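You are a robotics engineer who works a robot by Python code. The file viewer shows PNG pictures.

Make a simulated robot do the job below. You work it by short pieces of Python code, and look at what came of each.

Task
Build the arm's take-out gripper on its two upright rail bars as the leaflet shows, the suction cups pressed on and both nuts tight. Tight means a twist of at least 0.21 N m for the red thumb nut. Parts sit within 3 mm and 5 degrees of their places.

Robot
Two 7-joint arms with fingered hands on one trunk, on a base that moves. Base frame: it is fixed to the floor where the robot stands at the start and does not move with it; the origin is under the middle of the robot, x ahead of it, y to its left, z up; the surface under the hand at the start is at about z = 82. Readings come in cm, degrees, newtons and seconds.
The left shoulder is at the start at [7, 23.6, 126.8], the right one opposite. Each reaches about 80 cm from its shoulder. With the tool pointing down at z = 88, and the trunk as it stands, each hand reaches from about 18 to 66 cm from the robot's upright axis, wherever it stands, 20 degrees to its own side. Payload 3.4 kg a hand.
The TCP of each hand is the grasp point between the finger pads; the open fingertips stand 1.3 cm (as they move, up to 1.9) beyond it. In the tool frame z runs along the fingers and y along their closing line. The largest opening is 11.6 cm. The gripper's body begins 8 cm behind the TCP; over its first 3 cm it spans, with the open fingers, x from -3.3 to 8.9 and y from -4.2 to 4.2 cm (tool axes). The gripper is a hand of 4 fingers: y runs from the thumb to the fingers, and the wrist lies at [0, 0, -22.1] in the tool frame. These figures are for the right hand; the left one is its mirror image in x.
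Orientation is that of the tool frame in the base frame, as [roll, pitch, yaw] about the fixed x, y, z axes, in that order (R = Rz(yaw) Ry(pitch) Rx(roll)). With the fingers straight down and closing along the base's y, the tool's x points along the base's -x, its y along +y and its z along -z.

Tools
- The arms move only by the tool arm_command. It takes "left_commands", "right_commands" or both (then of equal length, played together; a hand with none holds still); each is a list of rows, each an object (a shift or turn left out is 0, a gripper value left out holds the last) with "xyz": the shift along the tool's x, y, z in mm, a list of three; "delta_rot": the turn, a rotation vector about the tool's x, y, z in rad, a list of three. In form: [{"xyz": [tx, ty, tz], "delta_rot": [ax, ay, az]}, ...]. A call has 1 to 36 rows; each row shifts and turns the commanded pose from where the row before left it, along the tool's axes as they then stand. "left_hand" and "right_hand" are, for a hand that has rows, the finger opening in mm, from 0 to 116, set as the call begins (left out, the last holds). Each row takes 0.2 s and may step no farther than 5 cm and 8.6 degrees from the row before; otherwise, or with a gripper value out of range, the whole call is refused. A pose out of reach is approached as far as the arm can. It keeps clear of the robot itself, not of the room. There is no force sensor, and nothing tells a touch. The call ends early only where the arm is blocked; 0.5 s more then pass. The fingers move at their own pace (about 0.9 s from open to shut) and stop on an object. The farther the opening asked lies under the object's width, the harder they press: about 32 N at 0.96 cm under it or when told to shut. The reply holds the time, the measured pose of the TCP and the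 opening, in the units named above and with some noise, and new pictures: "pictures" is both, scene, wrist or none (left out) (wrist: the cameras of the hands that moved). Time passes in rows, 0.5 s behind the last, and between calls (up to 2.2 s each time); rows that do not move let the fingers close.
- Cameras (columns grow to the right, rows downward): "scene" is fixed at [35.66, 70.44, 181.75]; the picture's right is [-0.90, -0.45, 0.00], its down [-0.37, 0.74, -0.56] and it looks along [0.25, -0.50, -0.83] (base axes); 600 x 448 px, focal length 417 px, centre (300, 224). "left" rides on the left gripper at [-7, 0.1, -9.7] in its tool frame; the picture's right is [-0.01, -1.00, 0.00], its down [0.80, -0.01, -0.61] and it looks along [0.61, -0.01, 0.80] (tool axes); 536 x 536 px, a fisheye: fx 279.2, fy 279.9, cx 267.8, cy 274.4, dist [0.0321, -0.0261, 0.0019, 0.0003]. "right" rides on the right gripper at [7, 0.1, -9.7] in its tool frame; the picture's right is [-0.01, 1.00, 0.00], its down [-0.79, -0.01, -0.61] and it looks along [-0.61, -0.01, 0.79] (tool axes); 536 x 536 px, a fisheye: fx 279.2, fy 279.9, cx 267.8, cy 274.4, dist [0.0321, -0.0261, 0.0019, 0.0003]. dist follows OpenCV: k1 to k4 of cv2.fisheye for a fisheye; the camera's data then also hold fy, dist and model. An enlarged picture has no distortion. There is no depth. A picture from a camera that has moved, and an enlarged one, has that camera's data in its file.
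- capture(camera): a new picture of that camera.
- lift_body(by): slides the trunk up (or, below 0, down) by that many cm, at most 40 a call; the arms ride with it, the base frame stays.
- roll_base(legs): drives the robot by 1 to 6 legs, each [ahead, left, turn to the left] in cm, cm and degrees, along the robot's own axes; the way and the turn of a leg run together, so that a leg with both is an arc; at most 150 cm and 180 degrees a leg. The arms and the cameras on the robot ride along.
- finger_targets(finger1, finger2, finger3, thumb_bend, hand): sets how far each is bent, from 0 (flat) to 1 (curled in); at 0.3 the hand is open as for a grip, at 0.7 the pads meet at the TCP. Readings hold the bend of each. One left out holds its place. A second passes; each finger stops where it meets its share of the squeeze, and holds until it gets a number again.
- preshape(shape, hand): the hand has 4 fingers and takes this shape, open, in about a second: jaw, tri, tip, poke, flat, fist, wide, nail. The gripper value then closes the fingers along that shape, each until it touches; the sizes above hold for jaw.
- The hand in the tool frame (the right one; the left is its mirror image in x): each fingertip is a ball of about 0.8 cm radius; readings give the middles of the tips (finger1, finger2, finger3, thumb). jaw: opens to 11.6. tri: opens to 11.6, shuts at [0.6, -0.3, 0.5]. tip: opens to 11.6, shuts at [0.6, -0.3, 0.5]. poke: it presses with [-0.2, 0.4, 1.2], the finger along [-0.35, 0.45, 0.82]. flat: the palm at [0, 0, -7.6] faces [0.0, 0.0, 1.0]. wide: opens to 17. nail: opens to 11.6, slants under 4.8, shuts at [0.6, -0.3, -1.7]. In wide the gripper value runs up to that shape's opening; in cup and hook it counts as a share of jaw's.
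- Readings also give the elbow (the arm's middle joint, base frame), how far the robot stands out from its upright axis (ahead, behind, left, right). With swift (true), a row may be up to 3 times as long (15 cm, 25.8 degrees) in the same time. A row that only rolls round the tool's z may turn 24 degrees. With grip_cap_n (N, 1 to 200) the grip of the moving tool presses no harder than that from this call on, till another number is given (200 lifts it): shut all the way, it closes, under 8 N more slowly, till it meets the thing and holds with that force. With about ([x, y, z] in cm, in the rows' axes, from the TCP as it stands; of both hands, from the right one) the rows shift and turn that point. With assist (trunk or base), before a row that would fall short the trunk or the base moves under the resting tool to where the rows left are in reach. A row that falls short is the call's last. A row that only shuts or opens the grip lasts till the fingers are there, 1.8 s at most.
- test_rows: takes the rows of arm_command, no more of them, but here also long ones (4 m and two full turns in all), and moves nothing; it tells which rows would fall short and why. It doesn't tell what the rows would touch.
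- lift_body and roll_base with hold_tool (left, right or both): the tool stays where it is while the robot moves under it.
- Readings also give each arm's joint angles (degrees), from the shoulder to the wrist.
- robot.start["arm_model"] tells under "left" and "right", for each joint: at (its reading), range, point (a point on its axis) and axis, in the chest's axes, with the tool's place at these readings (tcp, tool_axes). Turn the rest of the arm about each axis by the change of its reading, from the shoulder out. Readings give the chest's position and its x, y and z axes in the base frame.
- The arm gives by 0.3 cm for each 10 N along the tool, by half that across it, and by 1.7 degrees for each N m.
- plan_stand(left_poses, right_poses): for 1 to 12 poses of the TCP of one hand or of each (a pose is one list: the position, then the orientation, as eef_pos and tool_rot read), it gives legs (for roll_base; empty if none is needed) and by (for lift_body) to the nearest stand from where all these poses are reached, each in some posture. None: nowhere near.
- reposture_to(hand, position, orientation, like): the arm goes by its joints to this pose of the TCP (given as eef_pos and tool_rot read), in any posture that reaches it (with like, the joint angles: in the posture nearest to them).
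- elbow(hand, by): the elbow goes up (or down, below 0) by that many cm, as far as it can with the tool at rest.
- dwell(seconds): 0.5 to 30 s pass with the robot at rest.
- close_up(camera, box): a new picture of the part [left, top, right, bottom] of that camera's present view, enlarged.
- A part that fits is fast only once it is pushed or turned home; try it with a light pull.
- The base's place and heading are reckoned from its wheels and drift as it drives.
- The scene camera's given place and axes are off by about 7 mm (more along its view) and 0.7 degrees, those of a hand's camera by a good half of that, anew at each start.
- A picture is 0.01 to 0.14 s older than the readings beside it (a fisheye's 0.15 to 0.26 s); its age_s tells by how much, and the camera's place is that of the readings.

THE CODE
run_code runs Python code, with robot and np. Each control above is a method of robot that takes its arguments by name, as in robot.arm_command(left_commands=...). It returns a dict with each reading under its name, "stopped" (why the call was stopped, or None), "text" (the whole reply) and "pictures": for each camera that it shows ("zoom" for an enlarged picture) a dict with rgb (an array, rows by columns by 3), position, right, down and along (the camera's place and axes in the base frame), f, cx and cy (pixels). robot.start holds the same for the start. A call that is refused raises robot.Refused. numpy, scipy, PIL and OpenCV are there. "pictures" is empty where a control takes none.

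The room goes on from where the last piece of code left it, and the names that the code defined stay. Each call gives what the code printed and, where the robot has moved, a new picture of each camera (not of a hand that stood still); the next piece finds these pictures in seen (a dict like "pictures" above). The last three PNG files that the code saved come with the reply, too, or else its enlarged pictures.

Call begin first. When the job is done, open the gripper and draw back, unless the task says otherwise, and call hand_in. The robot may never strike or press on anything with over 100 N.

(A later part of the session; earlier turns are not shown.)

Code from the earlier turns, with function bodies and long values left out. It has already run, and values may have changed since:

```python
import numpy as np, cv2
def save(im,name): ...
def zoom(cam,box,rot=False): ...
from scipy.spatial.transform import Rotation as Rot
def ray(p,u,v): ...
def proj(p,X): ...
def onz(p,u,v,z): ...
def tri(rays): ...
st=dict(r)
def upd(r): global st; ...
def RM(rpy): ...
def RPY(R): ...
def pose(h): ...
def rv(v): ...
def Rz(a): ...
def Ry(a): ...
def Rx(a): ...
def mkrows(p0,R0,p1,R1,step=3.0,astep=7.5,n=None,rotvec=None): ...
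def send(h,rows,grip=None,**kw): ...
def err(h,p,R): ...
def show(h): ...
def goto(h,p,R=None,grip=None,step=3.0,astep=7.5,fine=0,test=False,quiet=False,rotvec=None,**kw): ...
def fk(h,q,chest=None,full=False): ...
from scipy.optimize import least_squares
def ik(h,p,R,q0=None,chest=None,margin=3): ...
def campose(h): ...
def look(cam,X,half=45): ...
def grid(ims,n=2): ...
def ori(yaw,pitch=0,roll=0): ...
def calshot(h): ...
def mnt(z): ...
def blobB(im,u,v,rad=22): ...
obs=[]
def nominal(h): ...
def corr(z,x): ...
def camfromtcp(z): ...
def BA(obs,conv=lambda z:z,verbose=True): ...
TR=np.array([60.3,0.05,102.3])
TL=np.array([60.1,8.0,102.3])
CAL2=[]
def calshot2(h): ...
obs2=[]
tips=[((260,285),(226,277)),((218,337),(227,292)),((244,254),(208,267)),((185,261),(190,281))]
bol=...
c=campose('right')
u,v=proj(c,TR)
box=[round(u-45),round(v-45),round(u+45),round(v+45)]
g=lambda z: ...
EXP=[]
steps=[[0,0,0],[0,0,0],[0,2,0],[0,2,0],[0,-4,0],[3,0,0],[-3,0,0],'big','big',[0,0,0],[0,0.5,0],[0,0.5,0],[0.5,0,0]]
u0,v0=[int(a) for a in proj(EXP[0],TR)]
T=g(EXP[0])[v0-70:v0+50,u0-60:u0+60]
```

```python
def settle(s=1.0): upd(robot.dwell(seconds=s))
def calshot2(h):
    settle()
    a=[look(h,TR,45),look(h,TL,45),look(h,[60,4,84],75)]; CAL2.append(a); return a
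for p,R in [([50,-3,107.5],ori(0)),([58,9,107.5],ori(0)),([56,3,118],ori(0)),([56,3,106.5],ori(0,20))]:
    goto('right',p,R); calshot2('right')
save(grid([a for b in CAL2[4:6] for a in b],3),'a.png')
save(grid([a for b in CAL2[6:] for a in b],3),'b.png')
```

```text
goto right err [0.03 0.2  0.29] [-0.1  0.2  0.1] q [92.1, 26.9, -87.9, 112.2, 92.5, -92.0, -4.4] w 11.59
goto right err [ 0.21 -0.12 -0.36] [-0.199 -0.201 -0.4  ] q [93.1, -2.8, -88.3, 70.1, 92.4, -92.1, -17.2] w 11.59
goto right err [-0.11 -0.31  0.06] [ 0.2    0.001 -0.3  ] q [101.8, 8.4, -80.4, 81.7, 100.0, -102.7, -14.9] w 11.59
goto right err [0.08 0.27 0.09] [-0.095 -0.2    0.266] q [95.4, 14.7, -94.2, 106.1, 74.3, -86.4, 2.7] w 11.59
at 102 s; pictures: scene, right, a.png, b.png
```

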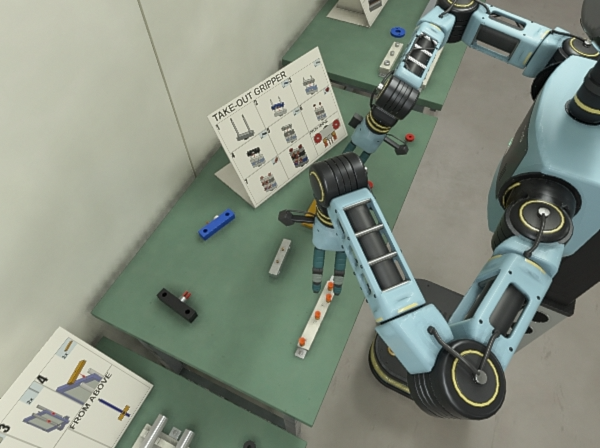

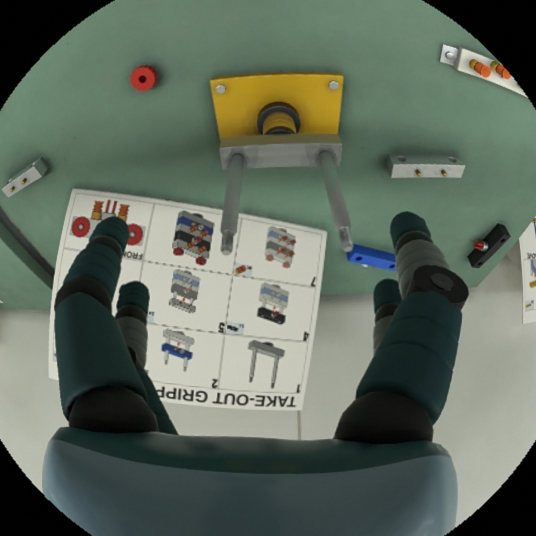

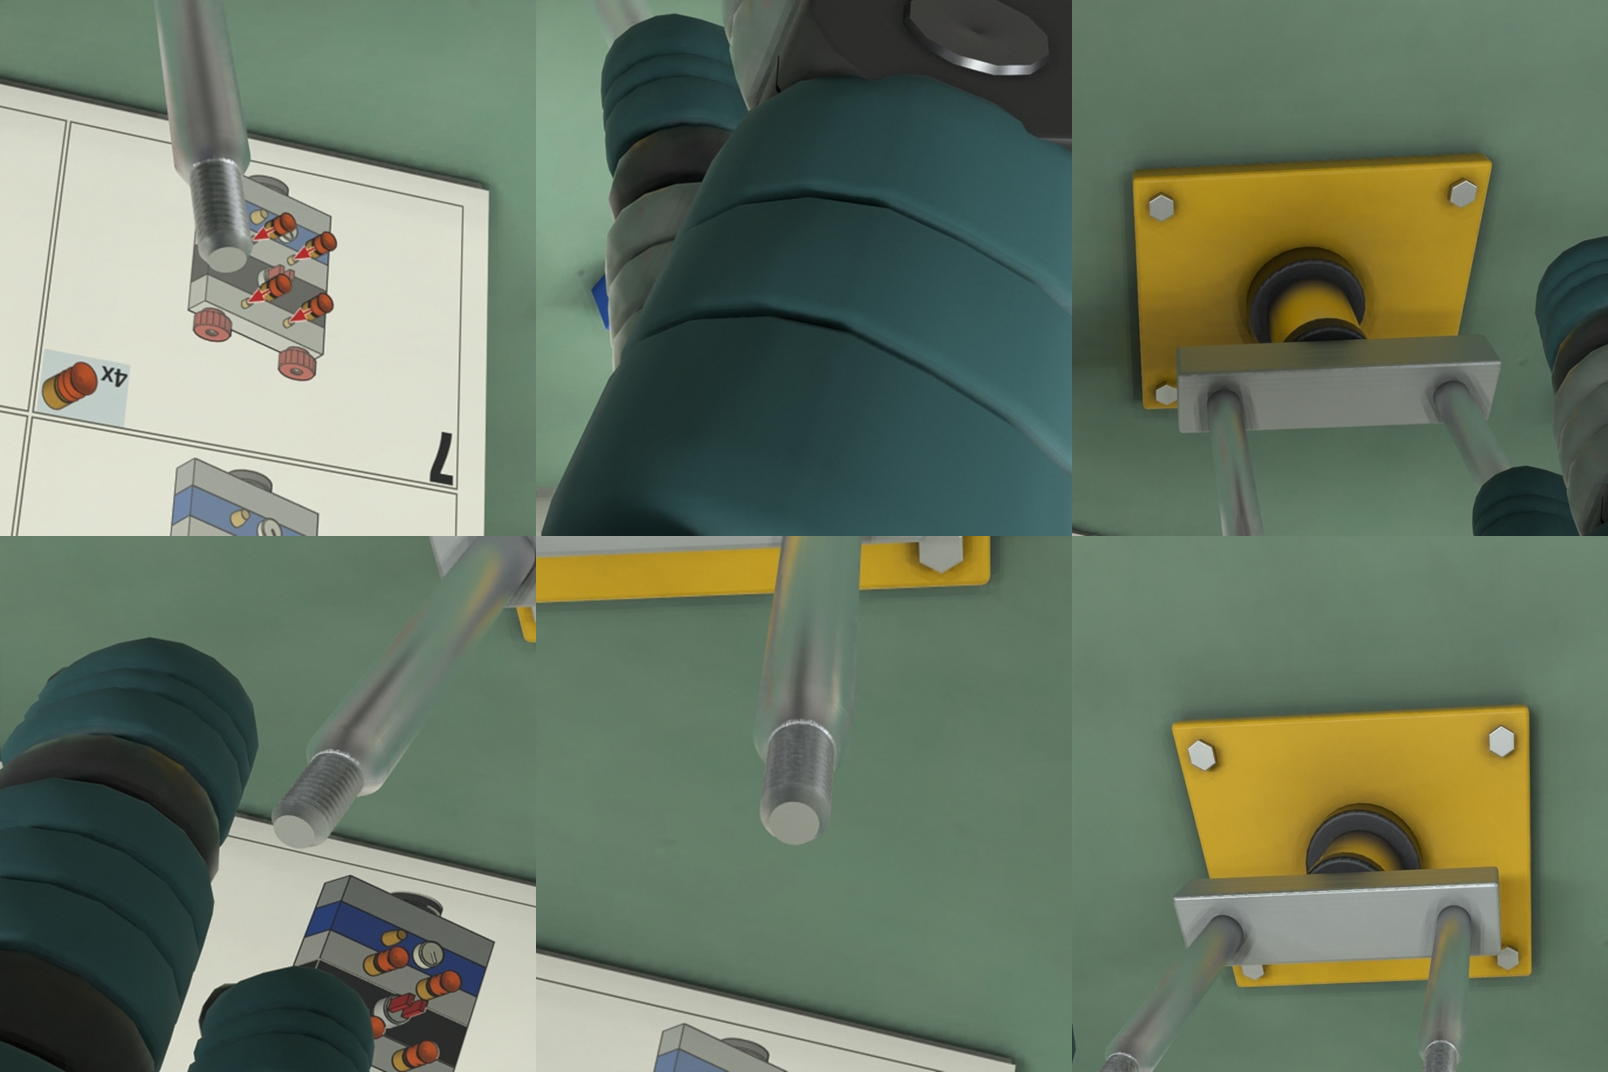

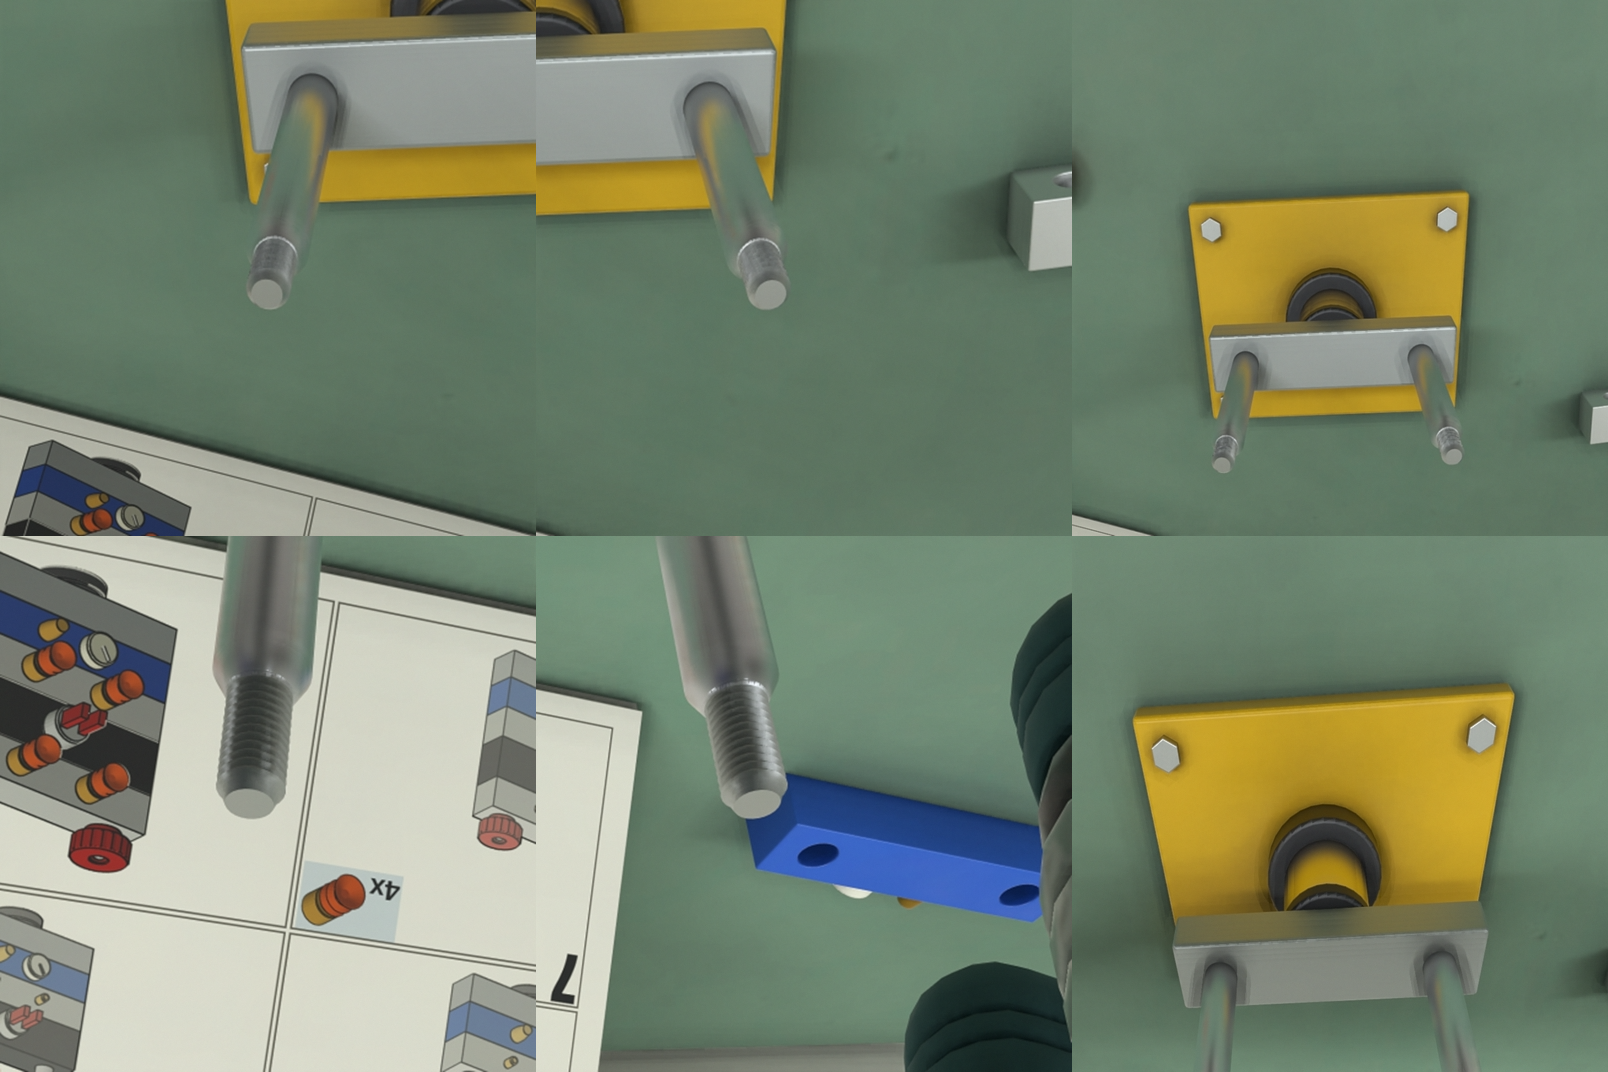

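```python
tips=[((227,259),None),((293,296),(258,287)),((267,294),(232,294)),((250,268),(222,269))]
bol=[{'C1':(90,207),'C2':(392,193)},{'C1':(130,219),'C2':(430,206),'C4':(436,422)},{'C1':(139,230),'C2':(375,219)},{'C1':(94,220),'C2':(409,199)}]
for a,t,b in zip(CAL2[4:],tips,bol):
    if t[0]: obs2.append((a[0],'TR',np.array(t[0],float)))
    if t[1]: obs2.append((a[1],'TL',np.array(t[1],float)))
    for k,uv in b.items(): obs2.append((a[2],k,np.array(blobB(a[2]['rgb'],*uv))+0.5))
def camR(z):
    C=np.array([z['right'],z['down'],z['along']]).T; U,_,V=np.linalg.svd(C); return U@V
def tcpof(z):
    s=z['st'];h=z['cam'];return np.array(s[h+'_eef_pos'],float),RM(s[h+'_tool_rot'])
def BA2(obs,h,fixed={},verbose=True):
    names=sorted(set(o[1] for o in obs)); views={}
    for z,k,uv in obs: views.setdefault(z['st']['time_s'],z)
    keys=list(views); nv=len(keys)
    Cn=Rot.from_matrix([tcpof(z)[1].T@camR(z) for z in views.values()]).mean().as_matrix(); tn=nominal(h)
    X0=np.concatenate([tri([ray(z,*uv) for z,k,uv in obs if k==n])[0] for n in names])
    o1=9;o2=9+6*nv
    def f(x):
        r=[];pr=[];T={}
        for i,k in enumerate(keys):
            z=views[k];P,R=tcpof(z);d=x[o1+6*i:o1+6*i+6];Pt=P+d[:3];Rt=rv(d[3:])@R;T[k]=(Pt,Rt)
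            pr+=[d[:3]/0.07,d[3:]/0.1,(Pt+Rt@tn+x[6:9]-z['position'])/0.07,np.degrees(Rot.from_matrix(Rt@Cn@camR(z).T).as_rotvec())/0.1]
        for z,k,uv in obs:
            Pt,Rt=T[z['st']['time_s']];C=Rt@rv(x[3:6])@Cn;c=C.T@(x[o2+3*names.index(k):][:3]-Pt-Rt@(tn+x[:3]))
            r.append((np.array([z['cx']+z['f']*c[0]/c[2],z['cy']+z['f']*c[1]/c[2]])-uv)/0.7)
        return np.r_[np.concatenate(r),np.concatenate(pr),x[:3]/0.4,x[3:6]/0.4]
    s=least_squares(f,np.r_[np.zeros(o2),X0]);x=s.x;n=2*len(obs)
    sd=np.sqrt(np.diag(np.linalg.inv(s.jac.T@s.jac)))
    print('mount',x[:6],'sd',sd[:6],'cam bias',x[6:9],'px rms',np.sqrt(np.mean(s.fun[:n]**2))*.7)
    pr=s.fun[n:-6].reshape(nv,12); print('rms normalised',np.sqrt((pr**2).mean(0)))
    if verbose: print(pr)
    P={k:x[o2+3*i:][:3] for i,k in enumerate(names)}
    for k in P: print(k,P[k])
    return dict(t=tn+x[:3],C=rv(x[3:6])@Cn,tn=tn,Cn=Cn,bias=x[6:9]),P
HE={}
HE['right'],PP=BA2(obs+obs2,'right')
print(np.linalg.norm(PP['TL']-PP['TR']),np.linalg.norm(PP['C1']-PP['C2']),np.linalg.norm(PP['C1']-PP['C3']))
```

```text
mount [0.149 0.407 0.09  0.125 0.327 0.166] sd [0.048 0.038 0.12  0.035 0.07  0.149] cam bias [ 0.003 -0.228  0.076] px rms 0.42840438543774295
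rms normalised [0.932 0.683 0.918 0.396 0.584 0.576 0.746 0.788 0.676 0.539 0.551 0.452]
[[ 0.458 -0.334  0.498  0.025  0.073 -0.407 -0.198  0.091 -0.358 -0.156 -0.183  0.338]
 [ 2.076 -0.219  0.732 -0.507 -0.724 -0.797 -0.553  0.652 -0.392  0.967 -0.098  0.581]
 [ 0.205  0.885 -0.11   0.168  0.595  0.051 -0.671 -1.658 -0.088 -1.211 -0.147  0.447]
 [-0.429 -1.624 -1.531 -0.037 -0.384 -0.557  0.146  1.183  1.593  0.075  0.267  0.435]
 [ 0.46   0.148  0.023  0.97   1.365  0.678 -0.402  0.336 -0.143 -0.492 -1.258 -0.597]
 [-2.087 -0.776  0.092  0.182  0.446  0.077  1.297  0.212  0.296 -0.659 -0.305 -0.081]
 [ 0.988  1.257 -0.297 -0.311 -0.863  0.112  0.007 -0.731  0.662  0.473  0.05  -0.011]
 [-1.335 -0.483 -0.456  0.083  0.517  0.606  0.037  1.062 -0.52   0.293  0.698 -0.111]
 [-0.491 -0.197  0.821  0.574  0.095 -0.278 -0.884 -1.338  0.953 -0.283  0.08   0.157]
 [ 0.349 -0.413 -0.526 -0.395 -0.03  -0.937  0.679  0.108 -0.658 -0.567 -0.83   0.779]
 [-0.623  0.189 -0.053 -0.269  0.151 -0.612  0.939 -0.166 -0.173  0.141  0.88  -0.742]
 [ 0.744  0.107 -1.328  0.053 -0.507  0.406 -1.109 -0.585  0.103 -0.128  0.886 -0.563]
 [-0.087  0.751 -0.182 -0.053 -0.423  1.151  0.438  0.501  0.681 -0.288 -0.053 -0.657]
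 [-0.517 -0.252 -1.018  0.364  0.321  0.722 -0.776 -0.544 -1.191  0.709 -0.117 -0.095]
 [-0.179  0.261  2.255  0.628 -0.301  0.021 -0.355  0.909 -0.151 -0.253  0.119  0.166]
 [ 0.466  0.702  1.081 -0.245 -0.833  0.061  1.407 -0.033 -0.614  0.38   0.52   0.299]]
B1 [56.092 -1.796 83.585]
B2 [55.712  9.989 83.613]
B3 [64.878 -1.516 83.603]
B4 [64.498 10.271 83.615]
C1 [56.018 -1.641 83.461]
C2 [55.609 10.165 83.477]
C3 [64.811 -1.344 83.458]
C4 [64.405 10.448 83.387]
TL [ 60.083   8.415 101.991]
TR [ 60.365   0.409 101.993]
8.011021701219226 11.81300980298856 8.798665843221837
at 102 s; pictures: none, as the robot has not moved
```

```python
TR=PP['TR'].copy();TL=PP['TL'].copy()
goto('right',[48,-26,112],ori(0))
CALR=CAL2;CAL2=[]
for p,R in [([60,8,108],ori(90)),([57,5,108],ori(150)),([61,4,108],ori(0)),([58,1,108],ori(-80))]:
    goto('left',p,R); calshot2('left')
save(grid([a for b in CAL2[:2] for a in b],3),'a.png')
save(grid([a for b in CAL2[2:] for a in b],3),'b.png')
```

```text
goto right err [0.11 0.11 0.  ] [-0.201  0.299 -0.301] q [99.8, 75.4, -85.1, 129.9, 100.9, -99.0, -34.8] w 11.59
goto left err [-0.1  -0.04  0.1 ] [-0.   0.1 -0. ] q [84.4, 27.6, -77.7, 93.0, -94.7, 99.9, 64.4] w 11.62
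goto left err [0.1  0.05 0.  ] [-0.347  0.2   -0.1  ] q [82.9, 24.3, -76.6, 97.8, -95.4, 101.4, 132.3] w 11.62
goto left err [-0.05  0.14  0.07] [ 0.1 -0.2 -0.1] q [86.6, 19.3, -80.2, 85.0, -93.9, 98.3, -24.8] w 11.62
goto left err [ 0.13 -0.01  0.  ] [ 0.053 -0.295 -0.3  ] q [87.4, 17.0, -81.4, 89.5, -92.3, 97.8, -97.5] w 11.62
at 122 s; pictures: scene, right, left, a.png, b.png
```

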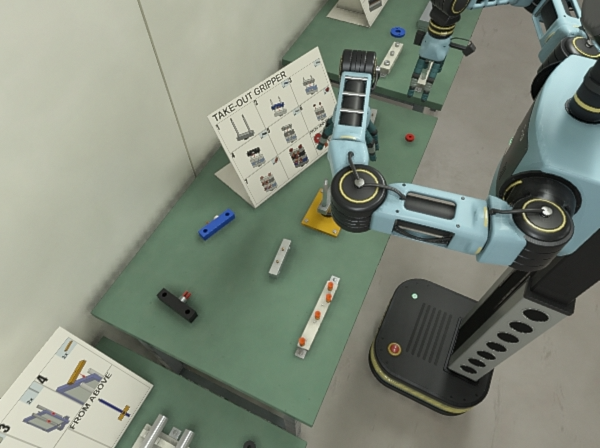

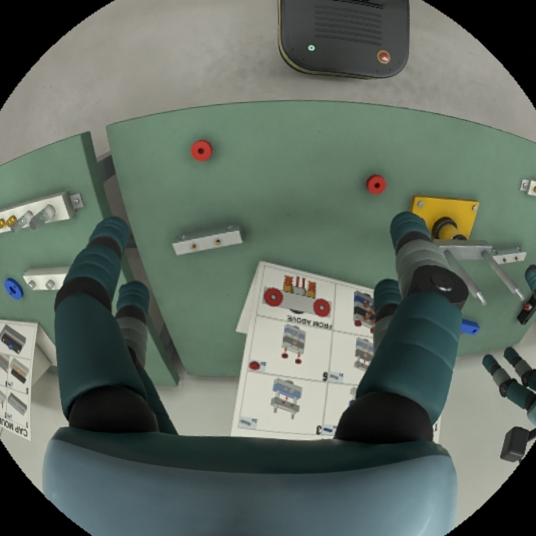

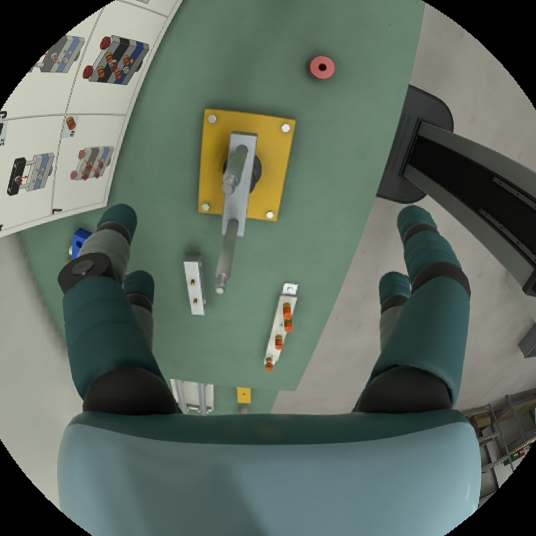

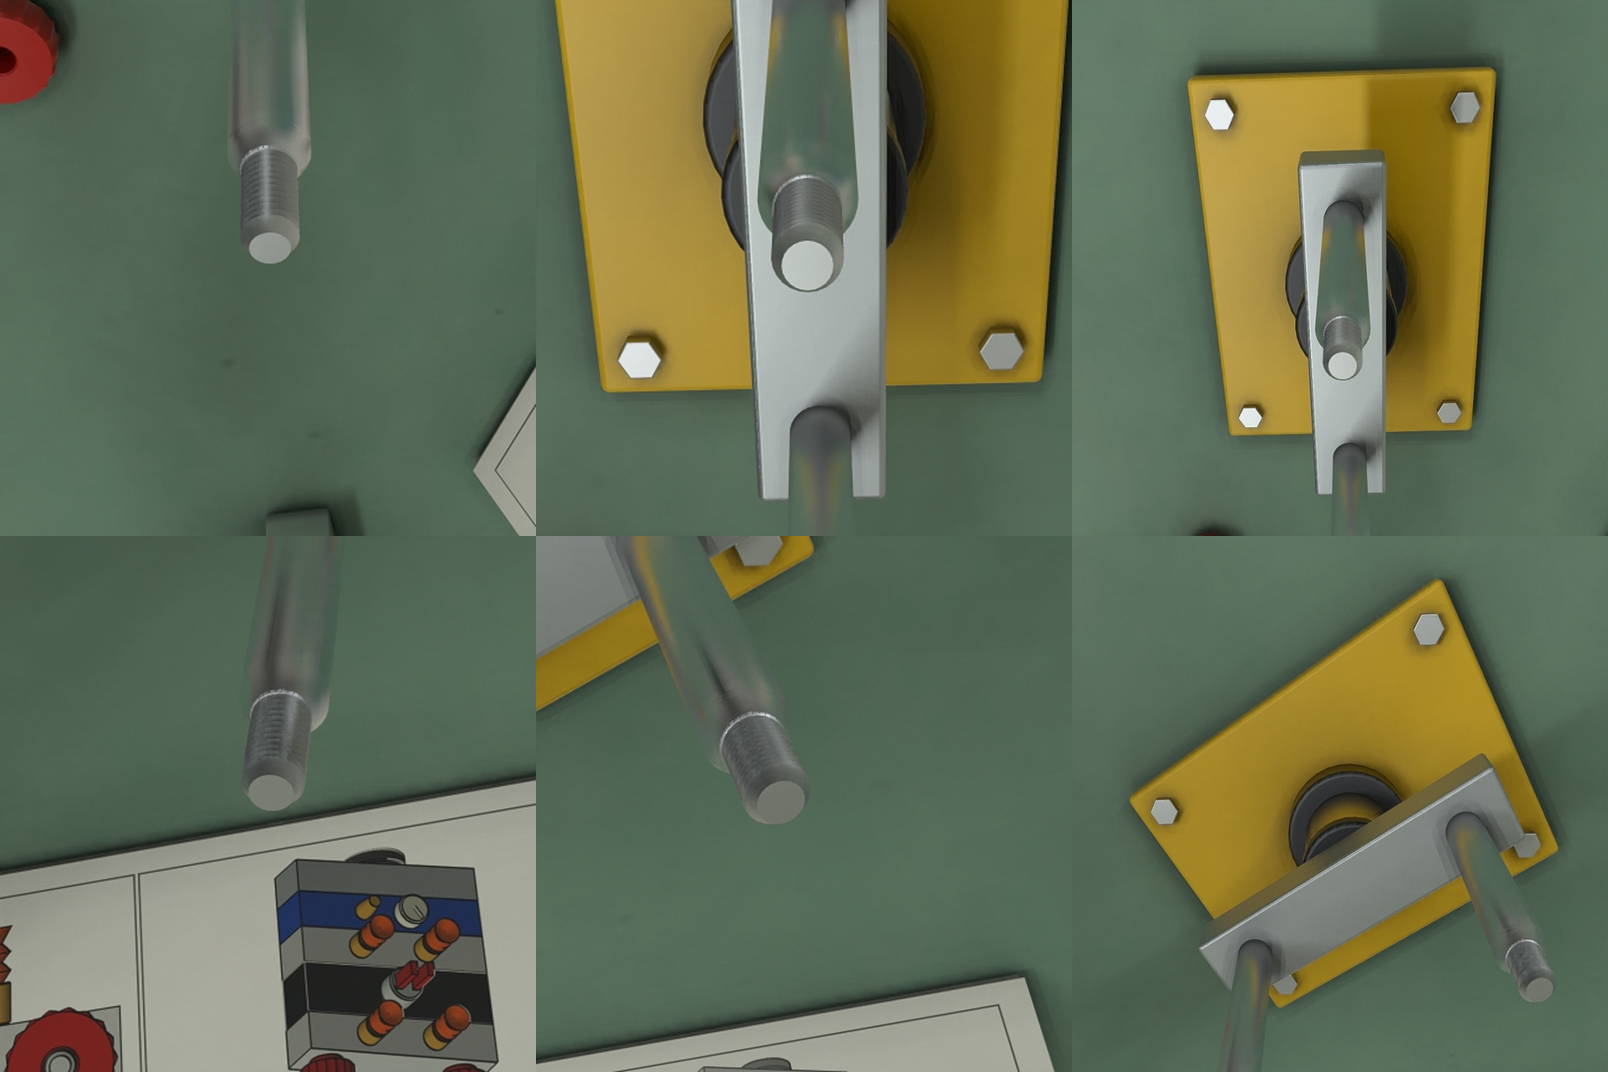

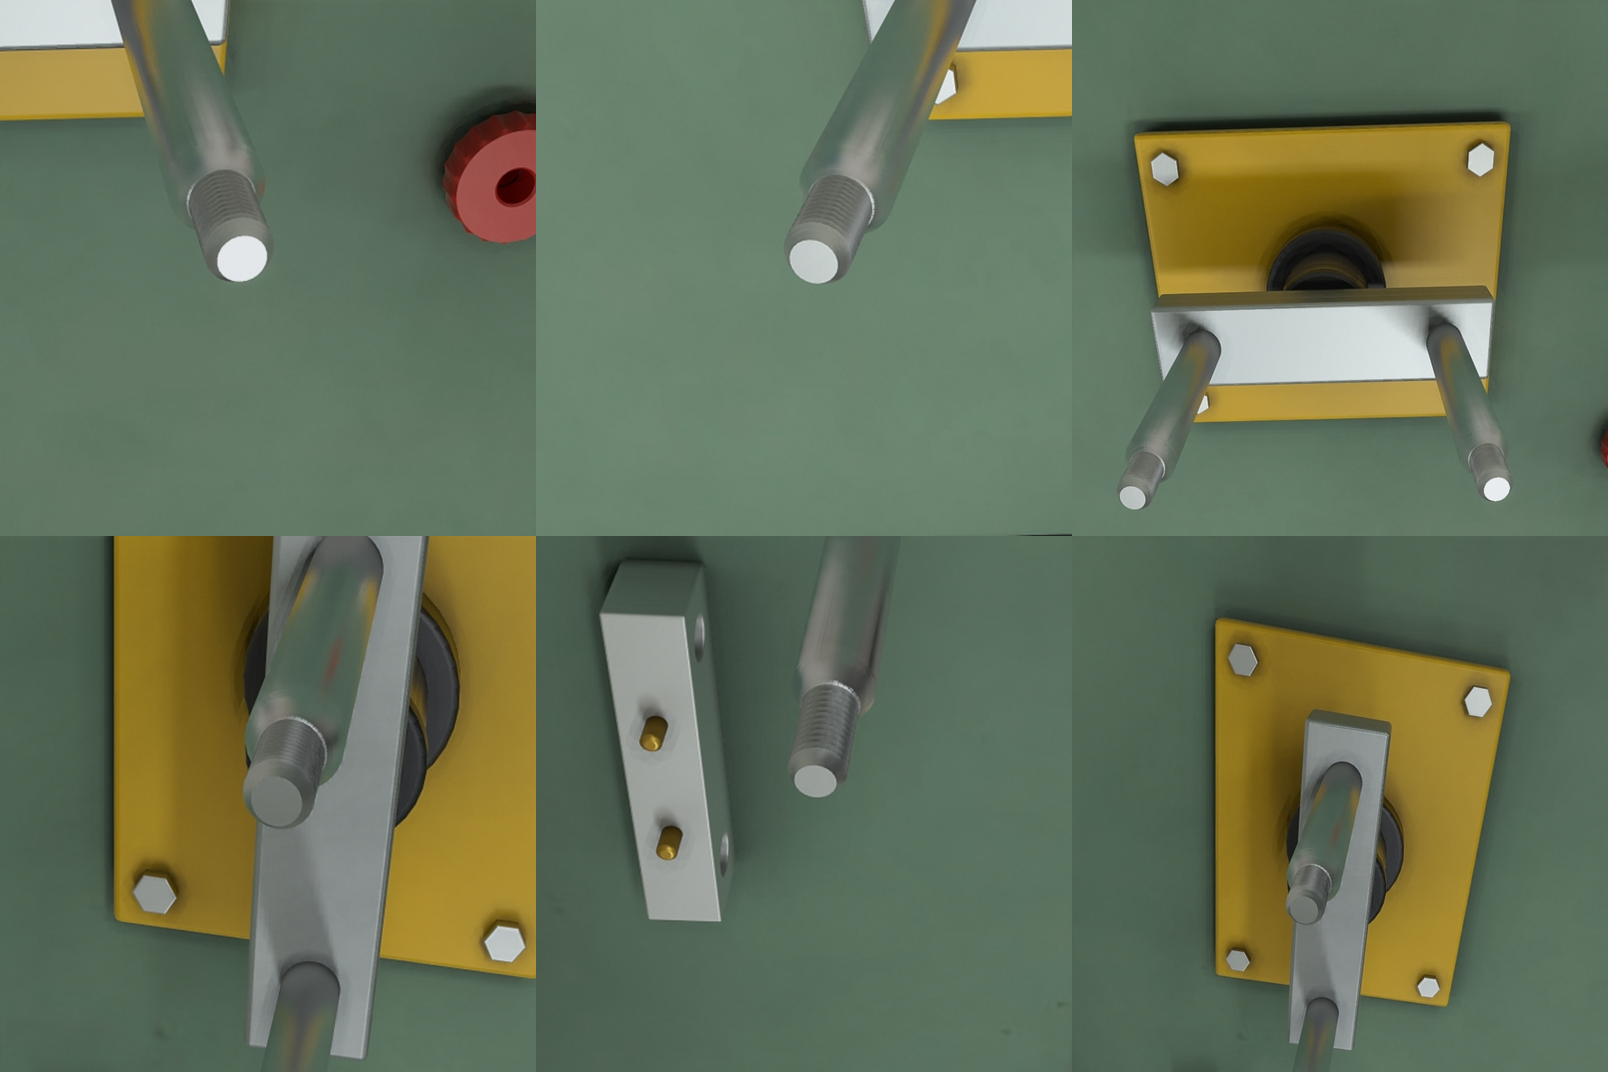

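```python
goto('left',[58,6,110],ori(0))
for p,R in [([58,4,107],ori(0,40)),([56,9,114],ori(0,40)),([56,4,105.5],ori(0,65))]:
    goto('left',p,R,test=True)
    goto('left',p,R); calshot2('left')
save(grid([a for b in CAL2[4:6] for a in b],3),'a.png')
save(grid([a for b in CAL2[6:] for a in b],3),'b.png')
show('left')
```

```text
goto left err [-0.08 -0.07  0.04] [0.401 0.199 0.401] q [87.9, 26.3, -78.6, 96.1, -90.9, 100.1, -20.8] w 11.62
every row is in reach
left fingertips at the last pose, as now bent (base frame): [[59.8, 10.6, 107.9], [56.9, 10.6, 105.5], [56.9, -2.6, 105.4], [59.8, -2.6, 107.9]]
goto left err [-0.09 -0.19  0.03] [-0.153  0.1    0.071] q [86.8, 29.4, -93.3, 125.5, -135.1, 92.4, 6.2] w 11.62
every row is in reach
left fingertips at the last pose, as now bent (base frame): [[57.7, 15.4, 114.9], [54.8, 15.4, 112.4], [54.8, 2.2, 112.5], [57.7, 2.2, 114.9]]
goto left err [-0.04  0.26 -0.16] [0.  0.1 0.2] q [93.1, 40.4, -83.7, 135.3, -122.8, 96.4, 1.3] w 11.62
every row is in reach
left fingertips at the last pose, as now bent (base frame): [[57.1, 10.7, 106.9], [55.5, 10.7, 103.5], [55.5, -2.5, 103.5], [57.1, -2.5, 106.9]]
goto left err [-0.14  0.    0.12] [ 0.17  -0.099 -0.038] q [93.8, 19.0, -119.4, 132.6, -163.5, 101.5, 32.5] w 11.62
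left [56.15, 3.99, 105.4] [-179.6, 64.9, -179.6] w 11.62 q [93.8, 19.0, -119.3, 132.6, -163.5, 101.5, 32.5] elb [45.65, 30.11, 127.59] chest [12.11, 0.0, 126.94]
at 133 s; pictures: scene, left, a.png, b.png
```

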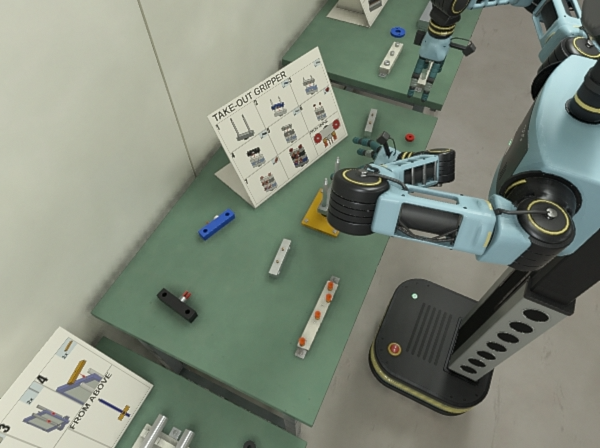

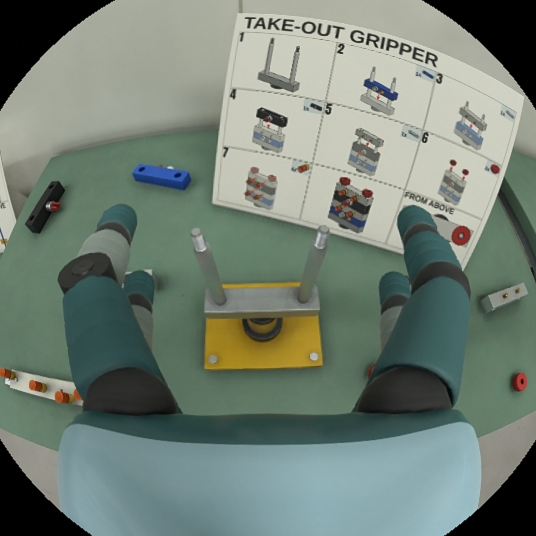

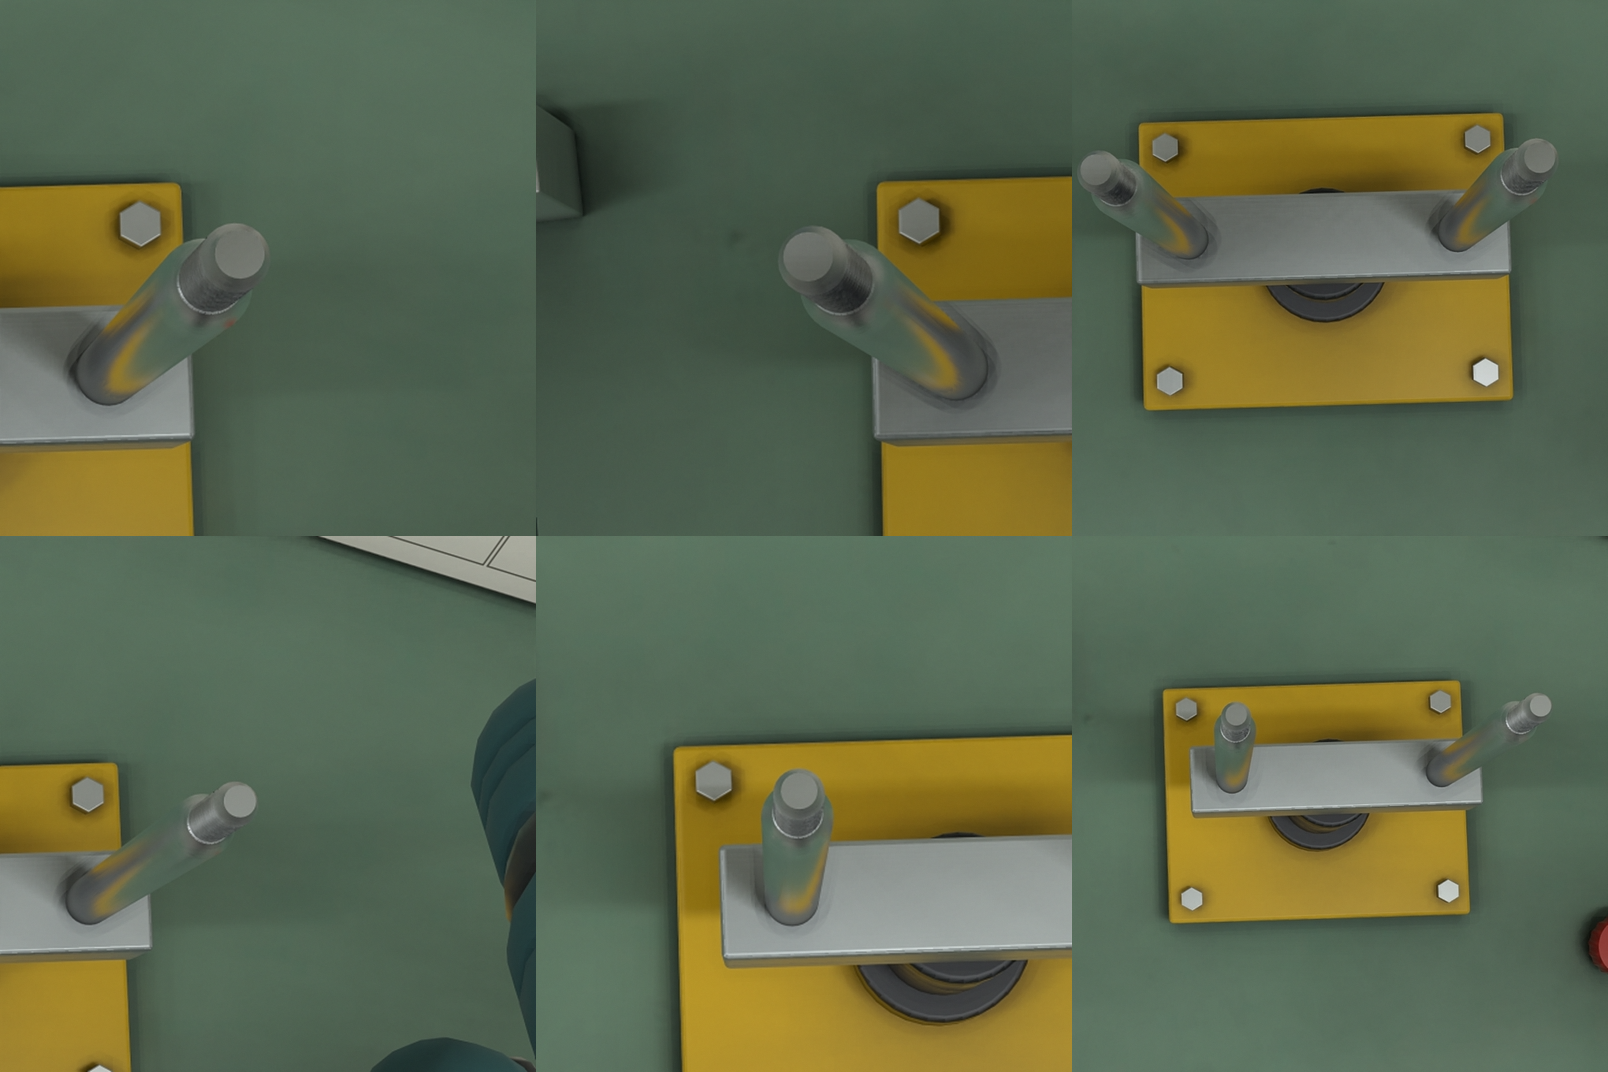

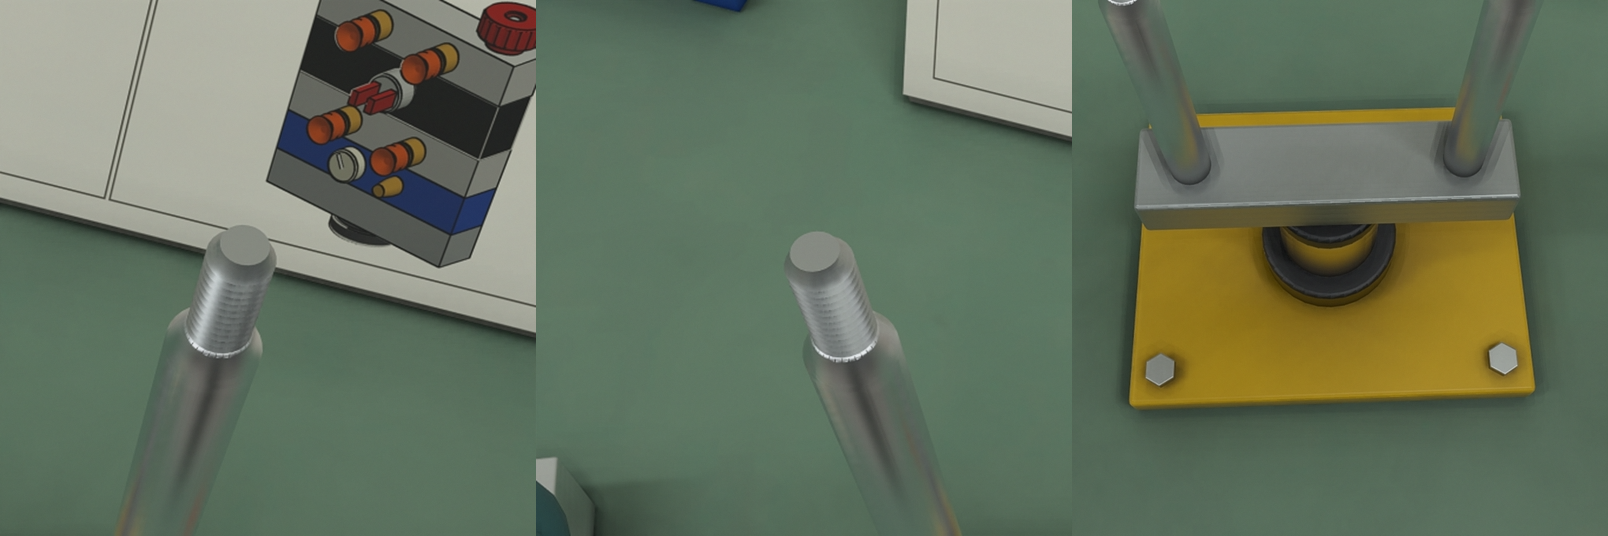

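```python
obsL=[]
tips=[((270,248),(271,265)),((272,257),(245,266)),((242,258),(278,261)),((277,262),(280,245)),((240,252),(273,256)),((240,264),(263,255)),((245,245),(279,251))]
bol=[{'C2':(147,114),'C4':(393,107),'C1':(178,417),'C3':(377,412)},{'C2':(357,94),'C1':(93,276)},{'C4':(93,169),'C3':(409,160)},{'C3':(171,124),'C1':(406,166),'C4':(166,424),'C2':(357,451)},{'C4':(93,147),'C3':(405,139),'C2':(97,381),'C1':(413,372)},{'C4':(114,173),'C3':(368,166),'C2':(120,363),'C1':(376,355)},{'C2':(88,370),'C1':(431,358)}]
for a,t,b in zip(CAL2,tips,bol):
    obsL.append((a[0],'TR',np.array(t[0],float)));obsL.append((a[1],'TL',np.array(t[1],float)))
    for k,uv in b.items(): obsL.append((a[2],k,np.array(blobB(a[2]['rgb'],*uv))+0.5))
HE['left'],PL=BA2(obsL,'left')
print(np.linalg.norm(PL['TL']-PL['TR']),np.linalg.norm(PL['C1']-PL['C2']),np.linalg.norm(PL['C1']-PL['C3']))
def fused(z):
    h=z['cam'];e=HE[h];P,R=tcpof(z);R2=camR(z)@e['Cn'].T
    R=Rot.from_matrix([R,R2]).mean().as_matrix()
    P2=z['position']-e['bias']-R@e['tn']; return (P+P2)/2,R
def fix(z):
    if z['cam']=='scene': return z
    e=HE[z['cam']];P,R=fused(z);C=R@e['C'];d=dict(z);d.update(position=P+R@e['t'],right=C[:,0],down=C[:,1],along=C[:,2],P=P,R=R);return d
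def toolcam(z):
    e=HE[z['cam']];C=e['C'];d=dict(z);d.update(position=e['t'],right=C[:,0],down=C[:,1],along=C[:,2]);return d
F=[[fix(z) for z in a] for a in CAL2]
print('bar front L',tri([ray(F[4][2],66,281),ray(F[6][2],64,207),ray(F[5][2],121,277)]))
print('bar front R',tri([ray(F[4][2],438,272),ray(F[6][2],447,195),ray(F[5][2],409,265)]))
print('bar back R',tri([ray(F[2][2],420,299),ray(F[6][2],438,120),ray(F[0][2],312,493)]))
```

```text
mount [ 0.199 -0.033 -0.276  0.109 -0.073  0.193] sd [0.071 0.026 0.118 0.044 0.046 0.096] cam bias [-0.097 -0.11  -0.056] px rms 0.17736700195755484
rms normalised [0.397 0.831 0.75  0.441 0.715 0.53  0.614 0.649 0.472 0.561 0.612 0.551]
[[-0.65   0.434 -0.57   0.469  1.039  0.79  -0.018  1.026 -0.291 -0.327 -0.28  -0.494]
 [ 0.466  0.62  -1.362 -0.025  0.333  0.303 -0.091 -0.645  0.156  0.268 -0.911 -0.296]
 [-0.019 -0.931  0.595  0.806  0.396  0.16  -0.639  0.642  0.55  -0.338  0.005  0.464]
 [ 0.445  1.506  0.001 -0.34   0.381 -0.725  0.987 -0.901  0.488 -0.338 -0.549  0.302]
 [ 0.286 -0.776  0.932 -0.584 -0.942 -0.543 -0.264 -0.4   -0.578  0.97   0.737 -0.795]
 [-0.113 -0.713 -0.273  0.012  0.723 -0.47  -0.755  0.309  0.349  0.342 -0.532  0.105]
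 [-0.414 -0.14   0.676  0.189  0.824 -0.429  0.78  -0.032 -0.674 -0.858 -0.764  0.921]]
C1 [56.041 -1.579 83.631]
C2 [55.658 10.193 83.602]
C3 [64.813 -1.296 83.632]
C4 [64.439 10.472 83.633]
TL [ 60.114   8.424 102.114]
TR [ 60.377   0.443 102.115]
7.985011840208885 11.778666289737654 8.776421975830484
bar front L (array([58.835,  9.919, 91.06 ]), [0.03, 0.01, 0.023])
bar front R (array([59.24 , -1.064, 91.034]), [0.047, 0.016, 0.053])
bar back R (array([61.692, -1.029, 90.981]), [0.069, 0.038, 0.065])
at 133 s; pictures: none, as the robot has not moved
```

```python
_look=look
def look(cam,X,half=45): return fix(_look(cam,X,half))
goto('left',[57,10,111],ori(0,30))
goto('left',[60,24,104],ori(0,20))
goto('left',[62,24,93],ori(0,20)); settle()
G1=look('left',[65.5,23.5,84.5],85)
K1=look('left',[49,28,85],50)
goto('left',[64,24,93],ori(0,-10)); settle()
G2=look('left',[65.5,23.5,84.5],85)
K2=look('left',[49,28,85],50);K3=look('left',[49,38,85],50)
save(grid([G1,G2,K1,K2,K3],3),'a.png')
```

```text
goto left err [ 0.35  0.01 -0.11] [ 0.  -0.1  0. ] q [107.6, 42.2, -100.4, 129.4, -109.2, 81.6, -0.6] w 11.62
goto left err [-0.07 -0.11  0.1 ] [-0.094 -0.    -0.234] q [100.1, 64.7, -106.0, 120.9, -107.3, 71.2, -30.1] w 11.62
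goto left err [ 0.19  0.   -0.2 ] [0.094 0.2   0.234] q [89.5, 57.5, -113.3, 110.8, -118.7, 57.6, -26.2] w 11.62
goto left err [-0.26  0.15  0.26] [-0.099 -0.1    0.117] q [85.8, 35.8, -107.0, 69.6, -80.8, 79.0, -58.0] w 11.62
at 142 s; pictures: scene, left, a.png
```

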